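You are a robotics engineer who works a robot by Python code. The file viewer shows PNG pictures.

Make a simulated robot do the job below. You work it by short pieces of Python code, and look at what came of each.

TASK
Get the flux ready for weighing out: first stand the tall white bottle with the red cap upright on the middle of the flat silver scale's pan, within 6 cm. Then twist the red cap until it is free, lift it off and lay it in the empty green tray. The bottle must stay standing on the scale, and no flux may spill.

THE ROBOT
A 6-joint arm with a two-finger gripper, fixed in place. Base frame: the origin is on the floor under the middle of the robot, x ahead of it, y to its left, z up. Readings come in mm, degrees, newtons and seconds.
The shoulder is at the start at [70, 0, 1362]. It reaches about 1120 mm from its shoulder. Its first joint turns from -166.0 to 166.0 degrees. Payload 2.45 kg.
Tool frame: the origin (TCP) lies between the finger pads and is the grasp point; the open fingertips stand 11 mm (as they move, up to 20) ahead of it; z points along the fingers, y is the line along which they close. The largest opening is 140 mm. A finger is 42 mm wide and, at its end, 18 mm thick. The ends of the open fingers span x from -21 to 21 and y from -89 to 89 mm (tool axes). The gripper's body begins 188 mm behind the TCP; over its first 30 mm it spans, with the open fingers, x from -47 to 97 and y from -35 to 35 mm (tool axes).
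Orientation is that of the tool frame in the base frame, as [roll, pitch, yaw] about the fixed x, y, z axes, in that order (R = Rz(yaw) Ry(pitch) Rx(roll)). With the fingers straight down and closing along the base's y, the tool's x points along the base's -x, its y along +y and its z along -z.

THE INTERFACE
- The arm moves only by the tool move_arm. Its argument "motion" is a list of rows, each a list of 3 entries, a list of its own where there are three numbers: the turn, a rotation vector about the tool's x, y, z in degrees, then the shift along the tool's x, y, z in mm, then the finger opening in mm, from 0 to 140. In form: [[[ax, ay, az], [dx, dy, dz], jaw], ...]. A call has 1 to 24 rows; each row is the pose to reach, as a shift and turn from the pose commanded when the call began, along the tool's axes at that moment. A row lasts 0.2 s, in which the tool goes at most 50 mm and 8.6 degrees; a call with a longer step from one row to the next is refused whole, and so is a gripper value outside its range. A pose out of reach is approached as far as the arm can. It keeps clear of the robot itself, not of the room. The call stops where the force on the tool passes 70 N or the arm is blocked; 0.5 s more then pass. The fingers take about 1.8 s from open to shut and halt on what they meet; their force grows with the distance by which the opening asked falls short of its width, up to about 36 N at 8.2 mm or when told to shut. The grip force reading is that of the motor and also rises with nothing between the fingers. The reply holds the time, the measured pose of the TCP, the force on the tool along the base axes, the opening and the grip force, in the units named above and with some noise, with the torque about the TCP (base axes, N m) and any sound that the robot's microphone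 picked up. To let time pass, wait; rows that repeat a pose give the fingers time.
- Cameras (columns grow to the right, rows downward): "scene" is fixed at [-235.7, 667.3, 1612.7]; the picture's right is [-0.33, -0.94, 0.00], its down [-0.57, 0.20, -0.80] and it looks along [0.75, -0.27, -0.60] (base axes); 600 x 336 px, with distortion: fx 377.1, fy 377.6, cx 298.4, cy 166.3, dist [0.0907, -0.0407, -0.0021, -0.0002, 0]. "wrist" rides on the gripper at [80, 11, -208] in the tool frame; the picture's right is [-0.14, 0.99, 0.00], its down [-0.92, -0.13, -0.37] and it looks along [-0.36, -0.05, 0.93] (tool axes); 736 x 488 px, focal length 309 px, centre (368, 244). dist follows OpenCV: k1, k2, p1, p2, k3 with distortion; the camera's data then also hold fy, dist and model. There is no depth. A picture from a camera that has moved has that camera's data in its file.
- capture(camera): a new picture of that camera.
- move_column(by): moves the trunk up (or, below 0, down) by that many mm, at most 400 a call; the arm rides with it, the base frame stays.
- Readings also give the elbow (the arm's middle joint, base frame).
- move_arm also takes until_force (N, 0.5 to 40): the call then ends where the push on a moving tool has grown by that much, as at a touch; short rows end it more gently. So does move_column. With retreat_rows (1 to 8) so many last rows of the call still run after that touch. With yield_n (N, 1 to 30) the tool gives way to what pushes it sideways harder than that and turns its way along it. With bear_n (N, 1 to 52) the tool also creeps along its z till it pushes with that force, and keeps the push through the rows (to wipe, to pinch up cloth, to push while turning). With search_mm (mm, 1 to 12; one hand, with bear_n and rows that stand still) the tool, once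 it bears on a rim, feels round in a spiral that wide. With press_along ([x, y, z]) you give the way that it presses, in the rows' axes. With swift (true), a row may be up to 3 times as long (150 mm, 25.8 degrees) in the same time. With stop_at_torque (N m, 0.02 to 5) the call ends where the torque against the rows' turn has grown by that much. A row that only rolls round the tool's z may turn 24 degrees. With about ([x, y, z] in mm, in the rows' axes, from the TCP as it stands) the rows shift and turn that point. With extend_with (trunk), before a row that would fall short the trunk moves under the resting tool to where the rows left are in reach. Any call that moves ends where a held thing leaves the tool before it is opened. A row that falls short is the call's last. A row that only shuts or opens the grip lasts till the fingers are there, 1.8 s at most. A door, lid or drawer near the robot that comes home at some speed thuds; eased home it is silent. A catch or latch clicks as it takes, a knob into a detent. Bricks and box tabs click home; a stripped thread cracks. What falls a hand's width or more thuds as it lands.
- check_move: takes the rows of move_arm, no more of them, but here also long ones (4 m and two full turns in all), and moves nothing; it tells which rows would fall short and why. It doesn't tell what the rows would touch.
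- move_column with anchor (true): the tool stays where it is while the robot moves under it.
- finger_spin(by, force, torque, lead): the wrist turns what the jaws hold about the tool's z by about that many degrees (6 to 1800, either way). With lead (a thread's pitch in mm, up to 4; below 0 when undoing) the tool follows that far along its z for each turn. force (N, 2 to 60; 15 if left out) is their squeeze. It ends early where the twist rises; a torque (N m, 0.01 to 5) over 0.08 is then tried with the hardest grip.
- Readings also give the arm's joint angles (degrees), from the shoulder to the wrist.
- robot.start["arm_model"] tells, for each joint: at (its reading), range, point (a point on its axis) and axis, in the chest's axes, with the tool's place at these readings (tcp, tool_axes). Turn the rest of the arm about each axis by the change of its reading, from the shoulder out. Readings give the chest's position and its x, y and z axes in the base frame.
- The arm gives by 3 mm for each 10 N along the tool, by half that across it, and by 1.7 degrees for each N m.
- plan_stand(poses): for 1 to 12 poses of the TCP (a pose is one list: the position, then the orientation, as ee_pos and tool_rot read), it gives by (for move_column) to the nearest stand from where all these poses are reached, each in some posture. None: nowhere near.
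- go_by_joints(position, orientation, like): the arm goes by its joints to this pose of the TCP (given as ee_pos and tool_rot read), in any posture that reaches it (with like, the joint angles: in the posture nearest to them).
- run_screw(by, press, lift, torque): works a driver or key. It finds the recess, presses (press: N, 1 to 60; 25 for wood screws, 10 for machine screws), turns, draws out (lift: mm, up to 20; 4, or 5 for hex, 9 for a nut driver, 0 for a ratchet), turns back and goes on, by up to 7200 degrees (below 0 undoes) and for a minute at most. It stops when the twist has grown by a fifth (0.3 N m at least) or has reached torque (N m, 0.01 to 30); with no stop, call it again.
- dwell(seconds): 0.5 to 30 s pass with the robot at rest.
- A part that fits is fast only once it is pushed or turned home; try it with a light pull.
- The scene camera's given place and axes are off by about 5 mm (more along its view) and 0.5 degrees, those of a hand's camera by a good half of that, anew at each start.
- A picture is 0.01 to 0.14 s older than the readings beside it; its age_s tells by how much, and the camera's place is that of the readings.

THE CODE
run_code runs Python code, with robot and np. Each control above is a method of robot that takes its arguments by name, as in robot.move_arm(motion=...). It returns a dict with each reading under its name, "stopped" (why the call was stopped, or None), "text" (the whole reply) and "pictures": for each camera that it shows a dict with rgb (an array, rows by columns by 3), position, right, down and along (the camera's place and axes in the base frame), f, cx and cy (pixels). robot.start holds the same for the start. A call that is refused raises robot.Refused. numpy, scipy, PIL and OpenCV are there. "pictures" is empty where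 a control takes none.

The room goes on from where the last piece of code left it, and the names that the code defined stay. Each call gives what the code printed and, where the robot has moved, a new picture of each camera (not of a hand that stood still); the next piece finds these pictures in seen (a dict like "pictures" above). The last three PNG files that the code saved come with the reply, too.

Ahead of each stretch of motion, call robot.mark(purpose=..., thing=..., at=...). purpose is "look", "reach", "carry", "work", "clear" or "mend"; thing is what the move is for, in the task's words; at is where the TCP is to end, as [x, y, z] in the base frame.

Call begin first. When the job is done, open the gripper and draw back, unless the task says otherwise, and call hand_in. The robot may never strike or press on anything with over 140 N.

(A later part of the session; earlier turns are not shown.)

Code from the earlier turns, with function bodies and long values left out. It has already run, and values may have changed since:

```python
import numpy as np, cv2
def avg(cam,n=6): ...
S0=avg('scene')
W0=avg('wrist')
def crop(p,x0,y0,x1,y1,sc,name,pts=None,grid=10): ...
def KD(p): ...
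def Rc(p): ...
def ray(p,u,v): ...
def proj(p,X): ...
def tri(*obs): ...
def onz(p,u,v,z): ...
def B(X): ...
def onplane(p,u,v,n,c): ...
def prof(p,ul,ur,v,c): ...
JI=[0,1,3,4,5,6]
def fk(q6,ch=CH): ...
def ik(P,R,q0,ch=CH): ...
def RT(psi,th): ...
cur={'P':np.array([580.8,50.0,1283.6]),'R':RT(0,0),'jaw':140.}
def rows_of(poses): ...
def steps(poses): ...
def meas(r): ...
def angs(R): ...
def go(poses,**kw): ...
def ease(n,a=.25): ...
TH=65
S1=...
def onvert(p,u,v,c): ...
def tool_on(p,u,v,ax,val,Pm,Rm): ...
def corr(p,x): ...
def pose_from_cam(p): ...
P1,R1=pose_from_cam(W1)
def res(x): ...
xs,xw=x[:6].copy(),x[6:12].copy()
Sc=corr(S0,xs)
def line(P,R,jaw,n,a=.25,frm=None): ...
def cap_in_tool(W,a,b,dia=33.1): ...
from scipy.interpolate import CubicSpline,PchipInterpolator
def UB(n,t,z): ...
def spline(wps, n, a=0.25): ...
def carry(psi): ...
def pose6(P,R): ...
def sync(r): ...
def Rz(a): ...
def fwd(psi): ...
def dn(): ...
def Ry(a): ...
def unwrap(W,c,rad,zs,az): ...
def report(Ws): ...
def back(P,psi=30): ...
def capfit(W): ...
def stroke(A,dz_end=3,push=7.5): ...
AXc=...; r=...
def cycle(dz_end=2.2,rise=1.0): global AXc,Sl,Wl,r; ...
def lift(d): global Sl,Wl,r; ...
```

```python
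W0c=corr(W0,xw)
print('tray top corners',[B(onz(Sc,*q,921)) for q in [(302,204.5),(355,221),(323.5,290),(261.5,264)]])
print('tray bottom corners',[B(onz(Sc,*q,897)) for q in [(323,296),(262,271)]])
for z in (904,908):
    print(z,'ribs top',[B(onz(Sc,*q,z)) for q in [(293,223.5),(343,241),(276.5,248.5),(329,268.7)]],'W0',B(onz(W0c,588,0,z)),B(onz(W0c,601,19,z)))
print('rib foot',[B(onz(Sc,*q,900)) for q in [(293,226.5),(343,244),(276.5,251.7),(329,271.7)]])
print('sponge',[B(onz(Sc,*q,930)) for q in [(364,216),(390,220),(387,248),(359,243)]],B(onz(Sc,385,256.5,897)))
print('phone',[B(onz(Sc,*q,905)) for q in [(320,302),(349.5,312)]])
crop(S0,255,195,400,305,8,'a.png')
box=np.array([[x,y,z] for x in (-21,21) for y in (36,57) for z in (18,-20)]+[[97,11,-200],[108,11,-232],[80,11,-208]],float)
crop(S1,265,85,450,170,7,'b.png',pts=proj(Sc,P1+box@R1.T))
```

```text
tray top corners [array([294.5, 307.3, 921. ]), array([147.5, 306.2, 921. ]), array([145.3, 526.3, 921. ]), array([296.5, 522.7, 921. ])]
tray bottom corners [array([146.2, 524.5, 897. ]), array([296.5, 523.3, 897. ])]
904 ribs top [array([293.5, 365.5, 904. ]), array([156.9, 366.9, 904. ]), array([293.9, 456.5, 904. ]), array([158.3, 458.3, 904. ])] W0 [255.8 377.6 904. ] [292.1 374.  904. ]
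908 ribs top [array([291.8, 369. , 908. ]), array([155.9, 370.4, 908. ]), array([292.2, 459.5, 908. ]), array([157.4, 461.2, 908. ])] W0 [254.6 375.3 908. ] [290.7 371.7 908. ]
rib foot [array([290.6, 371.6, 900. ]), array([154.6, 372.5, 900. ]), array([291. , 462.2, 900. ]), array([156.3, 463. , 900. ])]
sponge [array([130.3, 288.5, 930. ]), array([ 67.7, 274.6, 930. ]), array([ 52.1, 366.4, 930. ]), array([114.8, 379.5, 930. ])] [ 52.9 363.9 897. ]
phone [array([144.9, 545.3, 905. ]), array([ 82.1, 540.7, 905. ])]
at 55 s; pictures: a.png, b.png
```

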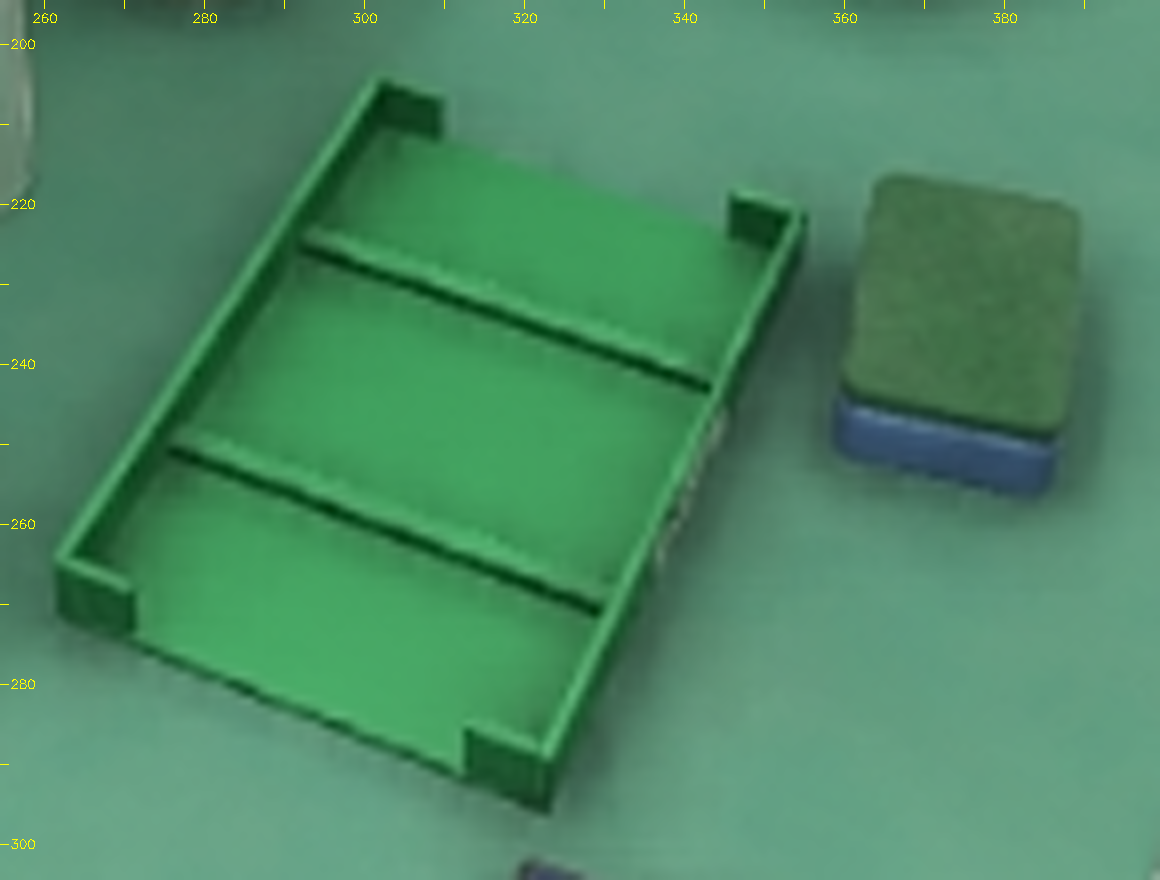

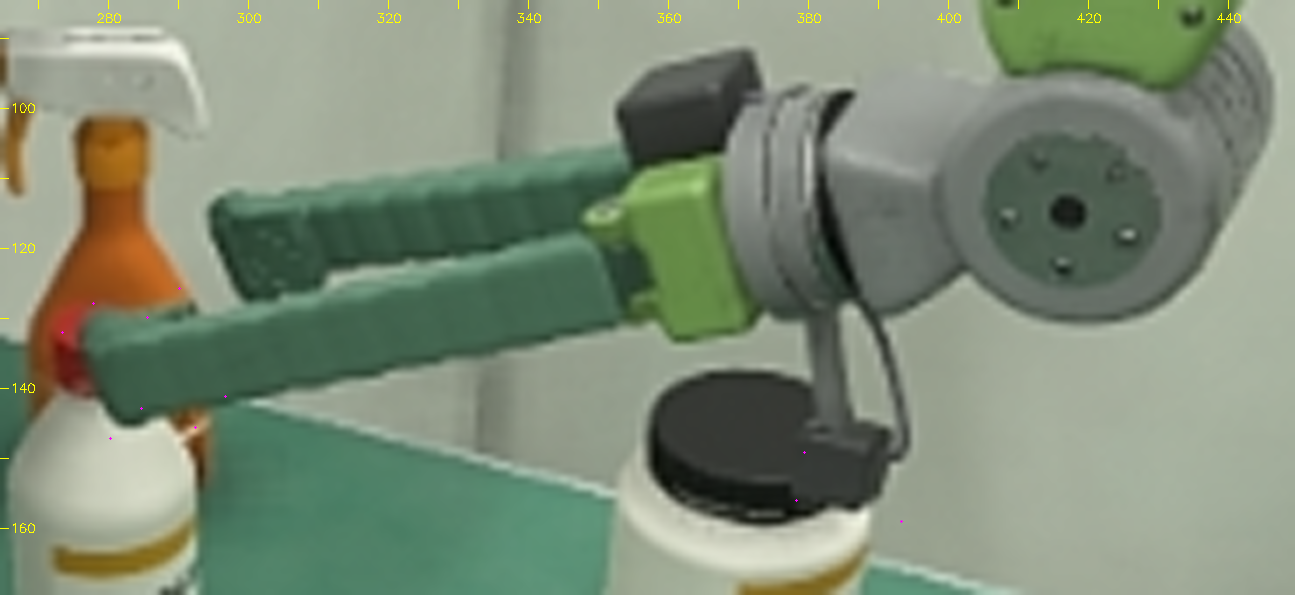

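```python
Pc=cur['P'].copy();TP=UB(232,415.5,942)
first=[(Pc+[0,0,h],RT(p,TH),0) for h,p in [(3,114),(8,114),(14,112.5),(21,109.5)]]
w=np.array([[*first[-1][0],109.5,TH,0],[*UB(432,581,1147),102,TH,0],[*UB(365,540,1128),86,TH,0],[*UB(295,478,1050),65,64,0],[*UB(243,426,975),49,63,0],[*TP,45,63,0]],float)
d=np.r_[0,np.cumsum(np.linalg.norm(np.diff(w[:,:5]*[1,1,1,4,4],axis=0),axis=1))];f=PchipInterpolator(d/d[-1],w)
us=np.cumsum([.6,.8,1,1,1,1,1,1,1,1,.85,.65,.45,.2]);us/=us[-1]
path=first+[(v[:3],RT(v[3],v[4]),0) for v in f(us)]
q=np.array(r['joint angles'])[JI]
for P,R,j in path:
    q,e=ik(P,R,q);pts=fk(q)[2];a,b=B(pts[4])[[0,2]],B(pts[2])[[0,2]];c_=np.array([386,1325]);t=np.clip((c_-a)@(b-a)/((b-a)@(b-a)),0,1)
    print(B(P),q,round(e,1),'shelf-forearm axis',round(np.linalg.norm(a+t*(b-a)-c_)),'cam',B(P+R@[97,11,-200]))
print(steps(path));c=robot.check_move(motion=rows_of(path+[(TP-[0,0,22],RT(45,63),0)]))['text'];print(c)
if 'every row' in c and steps(path)[0]<50 and steps(path)[1]<8.6:
    robot.mark(purpose='carry',thing='red cap',at=[TP[0],TP[1],926])
    r=go(path)
    Wl=avg('wrist',3);Sl=avg('scene',3)
    crop(Wl,230,130,510,330,4,'a.png');crop(Sl,110,170,460,336,4,'b.png')
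```

```text
[ 447.1  589.6 1120.7] [-47.3  56.2  92.  -84.5 -56.8  35.4] 0.0 shelf-forearm axis 76 cam [ 357.2  386.  1117.3]
[ 447.1  589.6 1125.7] [-47.3  55.6  92.2 -84.7 -56.7  35.9] 0.0 shelf-forearm axis 73 cam [ 357.2  386.  1122.3]
[ 447.1  589.6 1131.7] [-47.6  54.4  93.9 -82.8 -55.8  35.2] 0.0 shelf-forearm axis 75 cam [ 351.9  388.5 1128.3]
[ 447.1  589.6 1138.7] [-48.2  52.5  97.  -78.6 -54.2  33.4] 0.0 shelf-forearm axis 82 cam [ 341.5  393.7 1135.3]
[ 437.7  584.3 1145.7] [-49.1  49.2 103.5 -70.4 -52.3  28.4] 0.0 shelf-forearm axis 106 cam [ 315.2  398.6 1142.3]
[ 421.4  575.  1146.1] [-50.2  46.3 111.1 -60.  -51.7  21.5] 0.0 shelf-forearm axis 143 cam [ 280.9  402.4 1142.7]
[ 394.5  559.8 1139.6] [-51.3  44.2 119.9 -48.1 -53.6  13.1] 0.0 shelf-forearm axis 194 cam [ 236.6  403.  1136.2]
[ 368.6  542.8 1129.7] [-52.4  43.4 127.2 -37.6 -57.4   6.3] 0.0 shelf-forearm axis 241 cam [ 195.9  402.4 1126.3]
[ 348.3  526.1 1116.3] [-54.1  44.2 132.6 -27.9 -62.1   1.7] 0.0 shelf-forearm axis 280 cam [ 162.5  403.6 1113.2]
[ 329.4  510.  1096.1] [-56.2  46.7 136.6 -18.9 -67.8  -1.2] 0.0 shelf-forearm axis 309 cam [ 132.5  406.2 1094. ]
[ 311.6  493.9 1072.5] [-58.8  50.5 139.3 -10.7 -73.9  -2. ] 0.0 shelf-forearm axis 327 cam [ 105.7  409.4 1071.8]
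[ 294.5  477.5 1049.3] [-61.6  54.7 141.   -2.9 -79.7  -0.9] 0.0 shelf-forearm axis 335 cam [  81.6  412.4 1049.8]
[ 276.9  459.9 1027.3] [-64.7  59.  142.1   4.7 -84.6   1.9] 0.0 shelf-forearm axis 336 cam [  59.   414.9 1029.3]
[ 259.6  442.6 1004.3] [-68.   63.6 142.2  12.2 -88.4   5.9] 0.0 shelf-forearm axis 332 cam [  38.5  417.4 1007.8]
[246.6 429.6 982.7] [-70.9  67.8 141.3  18.4 -90.5   9.9] 0.0 shelf-forearm axis 324 cam [ 24.3 420.3 987. ]
[238.7 421.7 963.8] [-73.1  71.2 139.8  22.7 -91.4  12.9] 0.0 shelf-forearm axis 317 cam [ 16.1 423.2 968.2]
[233.9 417.3 948.9] [-74.5  73.7 138.3  25.4 -91.6  14.8] 0.0 shelf-forearm axis 312 cam [ 11.6 425.4 953.2]
[232.  415.5 942. ] [-75.1  74.8 137.6  26.6 -91.7  15.6] 0.0 shelf-forearm axis 310 cam [  9.8 426.5 946.4]
(np.float64(33.61721068304696), np.float64(6.075397103948249))
every row is in reach
time: 59.4
ee_pos: [334.6, 435.3, 943.8]
tool_rot: [-180.0, 63.0, -134.7]
ft_force: [0.4, -0.2, -0.7]
ft_torque: [0.03, -0.03, 0.0]
opening: 31.7
grip_force: 35.4
joint angles: [-74.5, 74.4, 0.0, 137.7, 25.8, -91.7, 15.1]
elbow: [178.5, 398.5, 1434.5]
joints allow a turn about the tool's z of: [150.0, -180.0]
trunk travel left (down, up): [-172.0, 58.0]
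chest position: [41.0, 0.3, 1360.8]
chest axes: [[1.0, 0.0, 0.0003], [0.0, 1.0, -0.0001], [-0.0003, 0.0001, 1.0]]
stopped None | meas-cmd [1.4 1.4 1.8] psi,th,roll [45.3 63.  -0. ]
at 59 s; pictures: scene, wrist, a.png, b.png
```

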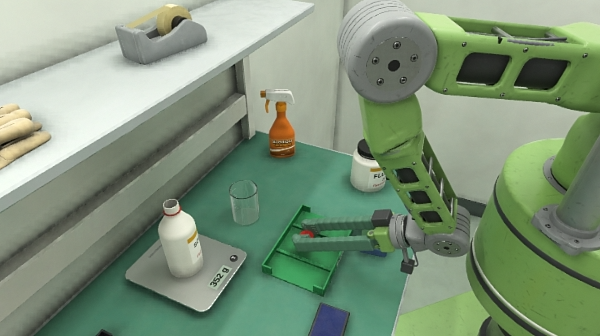

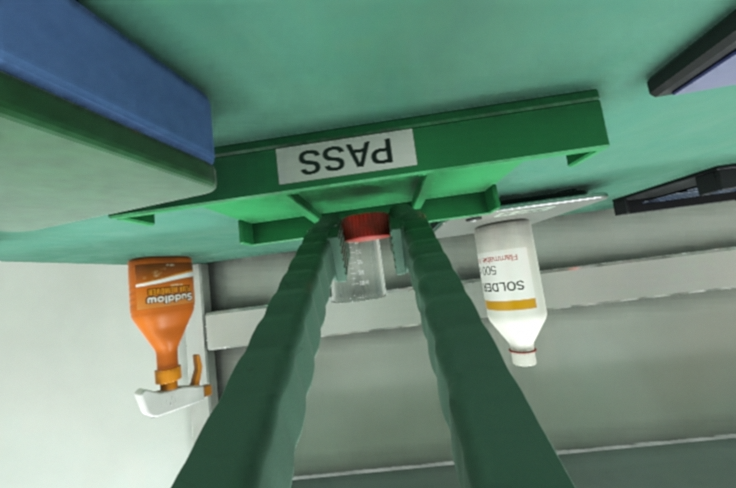

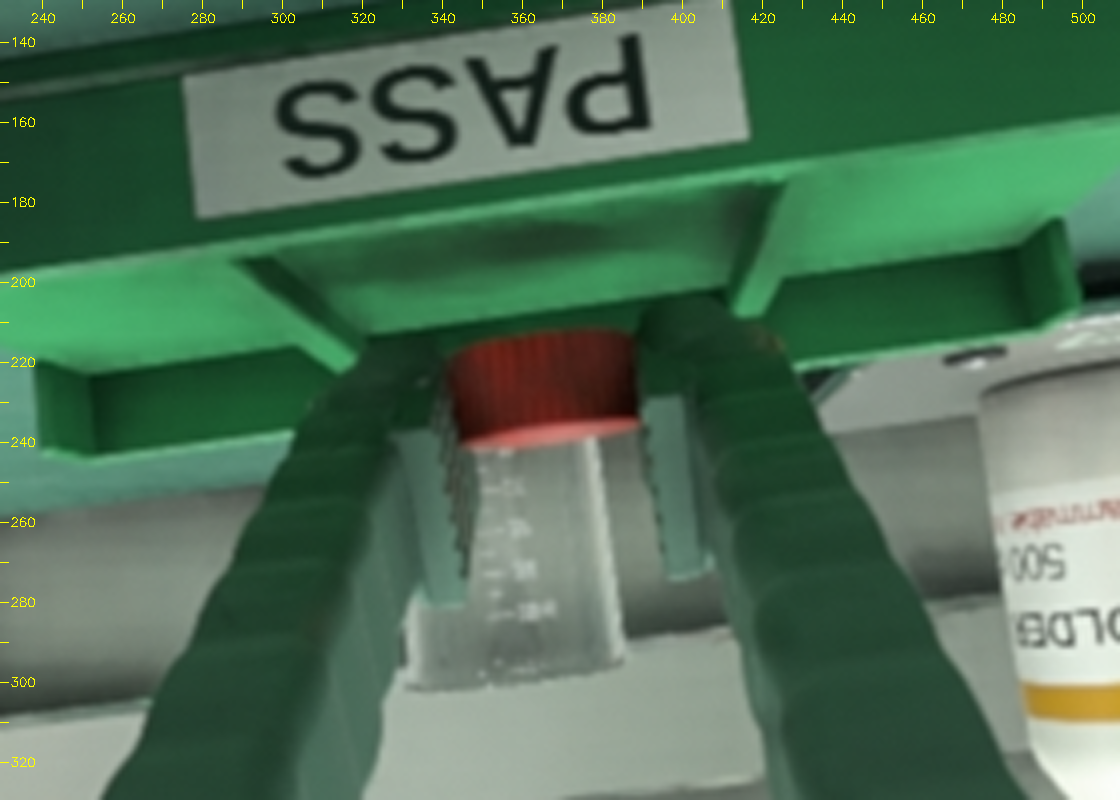

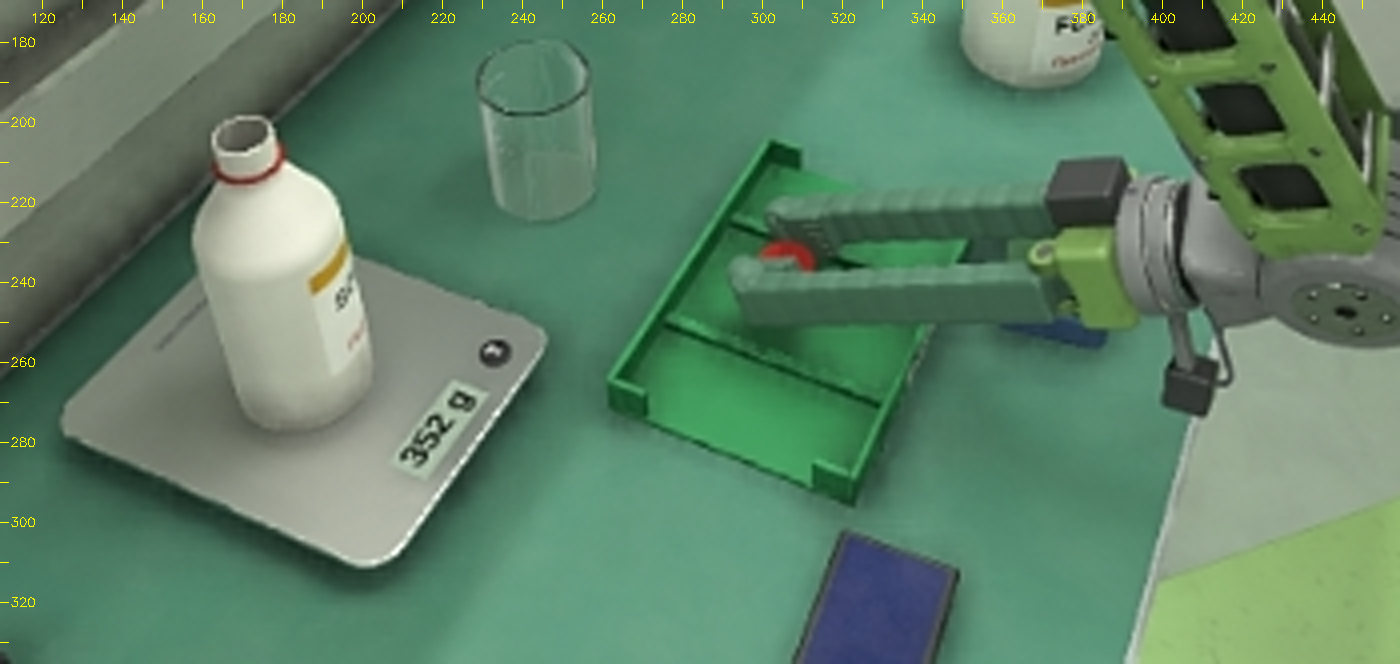

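```python
Pa=cur['P'].copy()
r=go([(Pa-[0,0,d],cur['R'],0) for d in (5,9,12,14,16,18,20,22,24)],until_force=3)
if r['stopped']: sync(r)
Wl=avg('wrist',3);crop(Wl,230,130,510,330,4,'a.png')
```

```text
time: 61.1
ee_pos: [335.0, 434.6, 930.0]
tool_rot: [180.0, 62.9, -134.7]
ft_force: [0.1, -0.8, 2.4]
ft_torque: [-0.02, -0.03, -0.01]
opening: 31.7
grip_force: 35.9
joint angles: [-74.5, 76.5, 0.0, 136.1, 25.7, -92.1, 15.3]
elbow: [179.6, 399.3, 1418.3]
joints allow a turn about the tool's z of: [150.0, -180.0]
trunk travel left (down, up): [-172.0, 58.0]
chest position: [41.3, 0.1, 1360.7]
chest axes: [[1.0, 0.0, 0.0], [0.0, 1.0, 0.0], [0.0, 0.0, 1.0]]
stopped in row 6: the force on the tool changed by as much as was asked; the commanded pose now lies on the row's line, as far along as the tool got
stopped stopped in row 6: the force on the tool changed by as much as was asked; the commanded pose now lies on the row's line, as far along as the tool got | meas-cmd [ 1.8  0.7 12. ] psi,th,roll [45.3 62.9  0. ]
at 61 s; pictures: scene, wrist, a.png
```

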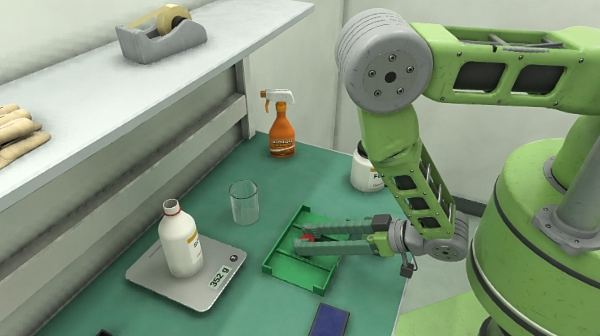

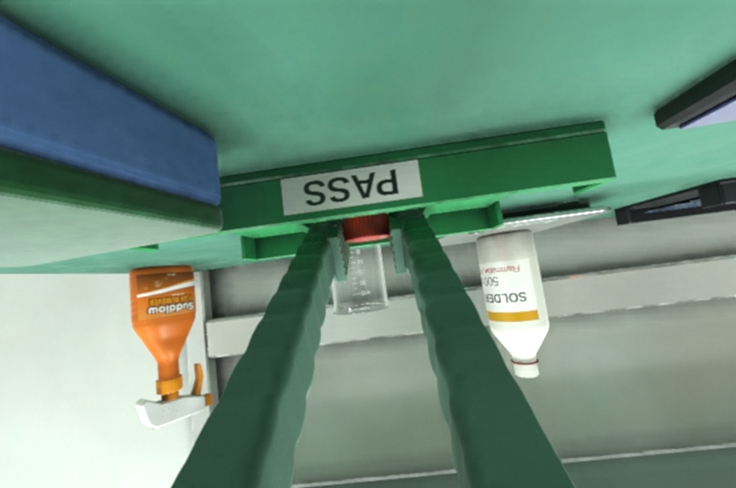

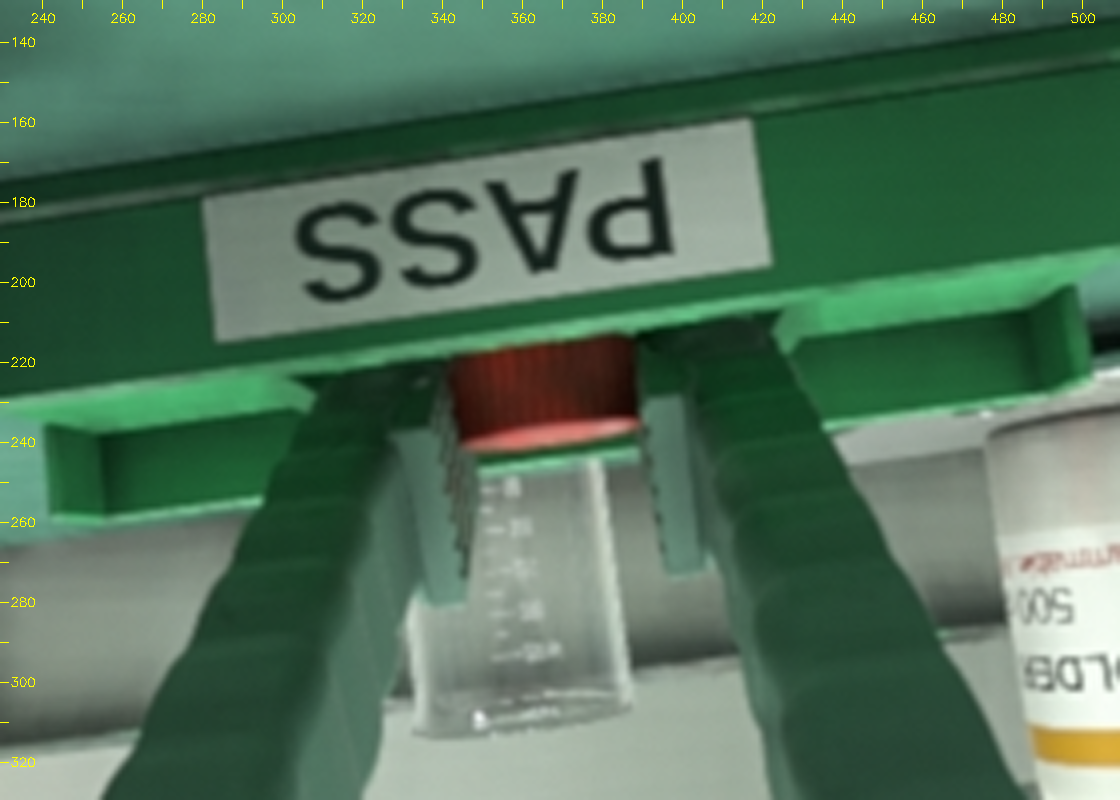

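```python
Pa=cur['P'].copy();Ra=cur['R'].copy();PE=UB(270,415,1050)
path=[(Pa+[0,0,1],Ra,42),(Pa+[0,0,8],Ra,42),(Pa+[0,0,28],Ra,46)]
Pm_=Pa+[0,0,28]
path+=[(Pm_+(PE-Pm_)*u,Ra,j) for u,j in [(.28,62),(.56,78),(.8,94),(.94,108),(1,120)]]
c=robot.check_move(motion=rows_of(path))['text'];print(c,steps(path))
if 'every row' in c:
    robot.mark(purpose='clear',thing='red cap',at=PE.tolist())
    r=go(path)
    Sl=avg('scene',6);crop(Sl,110,80,460,336,4,'b.png')
    crop(S0,110,80,460,336,4,'c.png')
```

```text
every row is in reach (np.float64(27.685605954301554), np.float64(0.0))
time: 63.3
ee_pos: [360.8, 460.9, 1050.2]
tool_rot: [179.7, 62.7, -134.8]
ft_force: [0.0, -0.7, -0.5]
ft_torque: [0.03, 0.01, 0.01]
opening: 120.2
grip_force: 0.1
joint angles: [-70.6, 54.4, 0.0, 144.8, 22.6, -80.4, 8.3]
elbow: [189.8, 343.3, 1571.8]
joints allow a turn about the tool's z of: [160.0, -180.0]
trunk travel left (down, up): [-172.0, 58.0]
chest position: [41.3, 0.2, 1360.7]
chest axes: [[1.0, 0.0, 0.0], [0.0, 1.0, -0.0001], [0.0, 0.0001, 1.0]]
stopped None | meas-cmd [0.3 0.5 0.2] psi,th,roll [45.5 62.7  0.1]
at 63 s; pictures: scene, wrist, b.png, c.png
```

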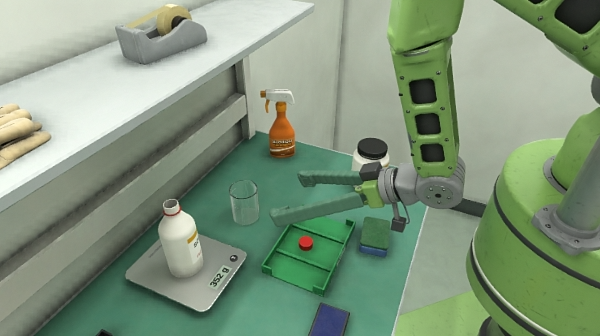

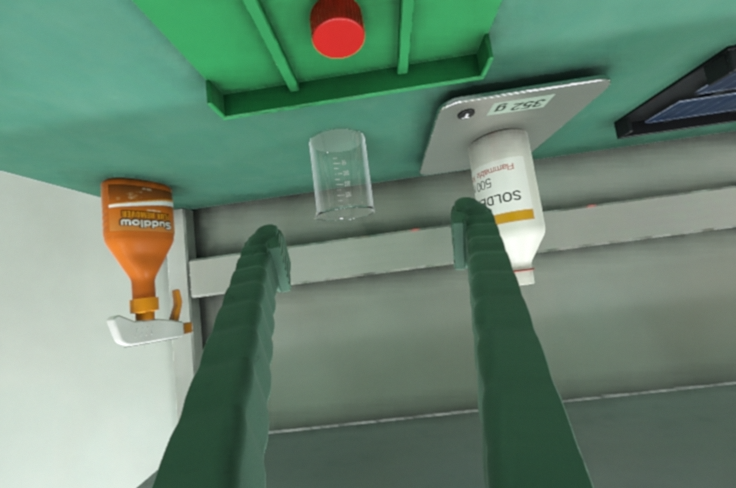

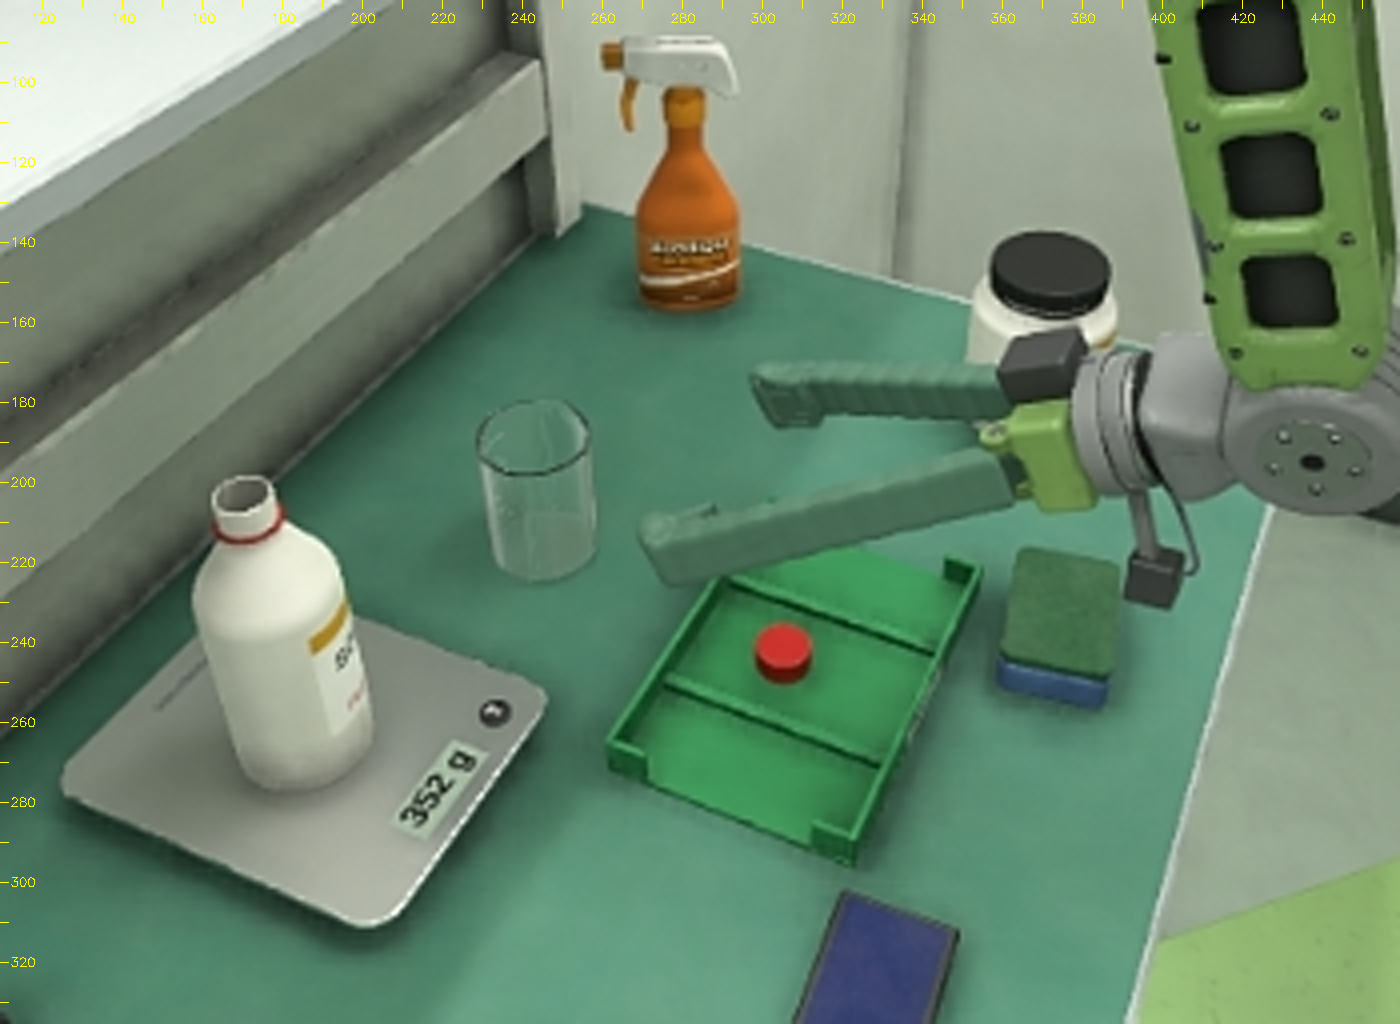

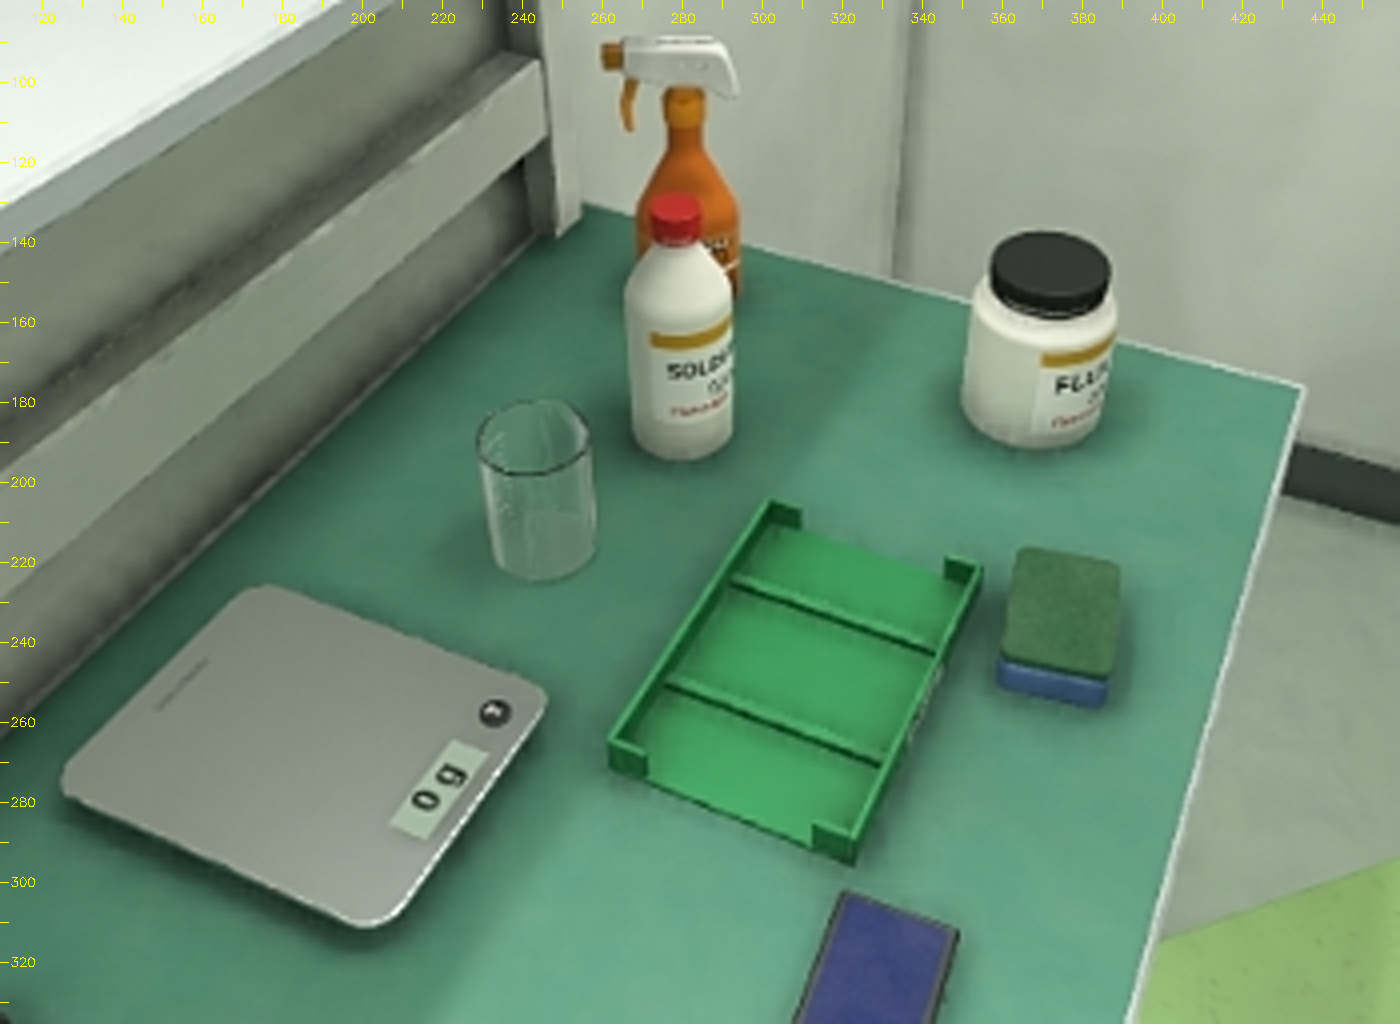

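Request:
hand_in()

```text
Handed in.
```

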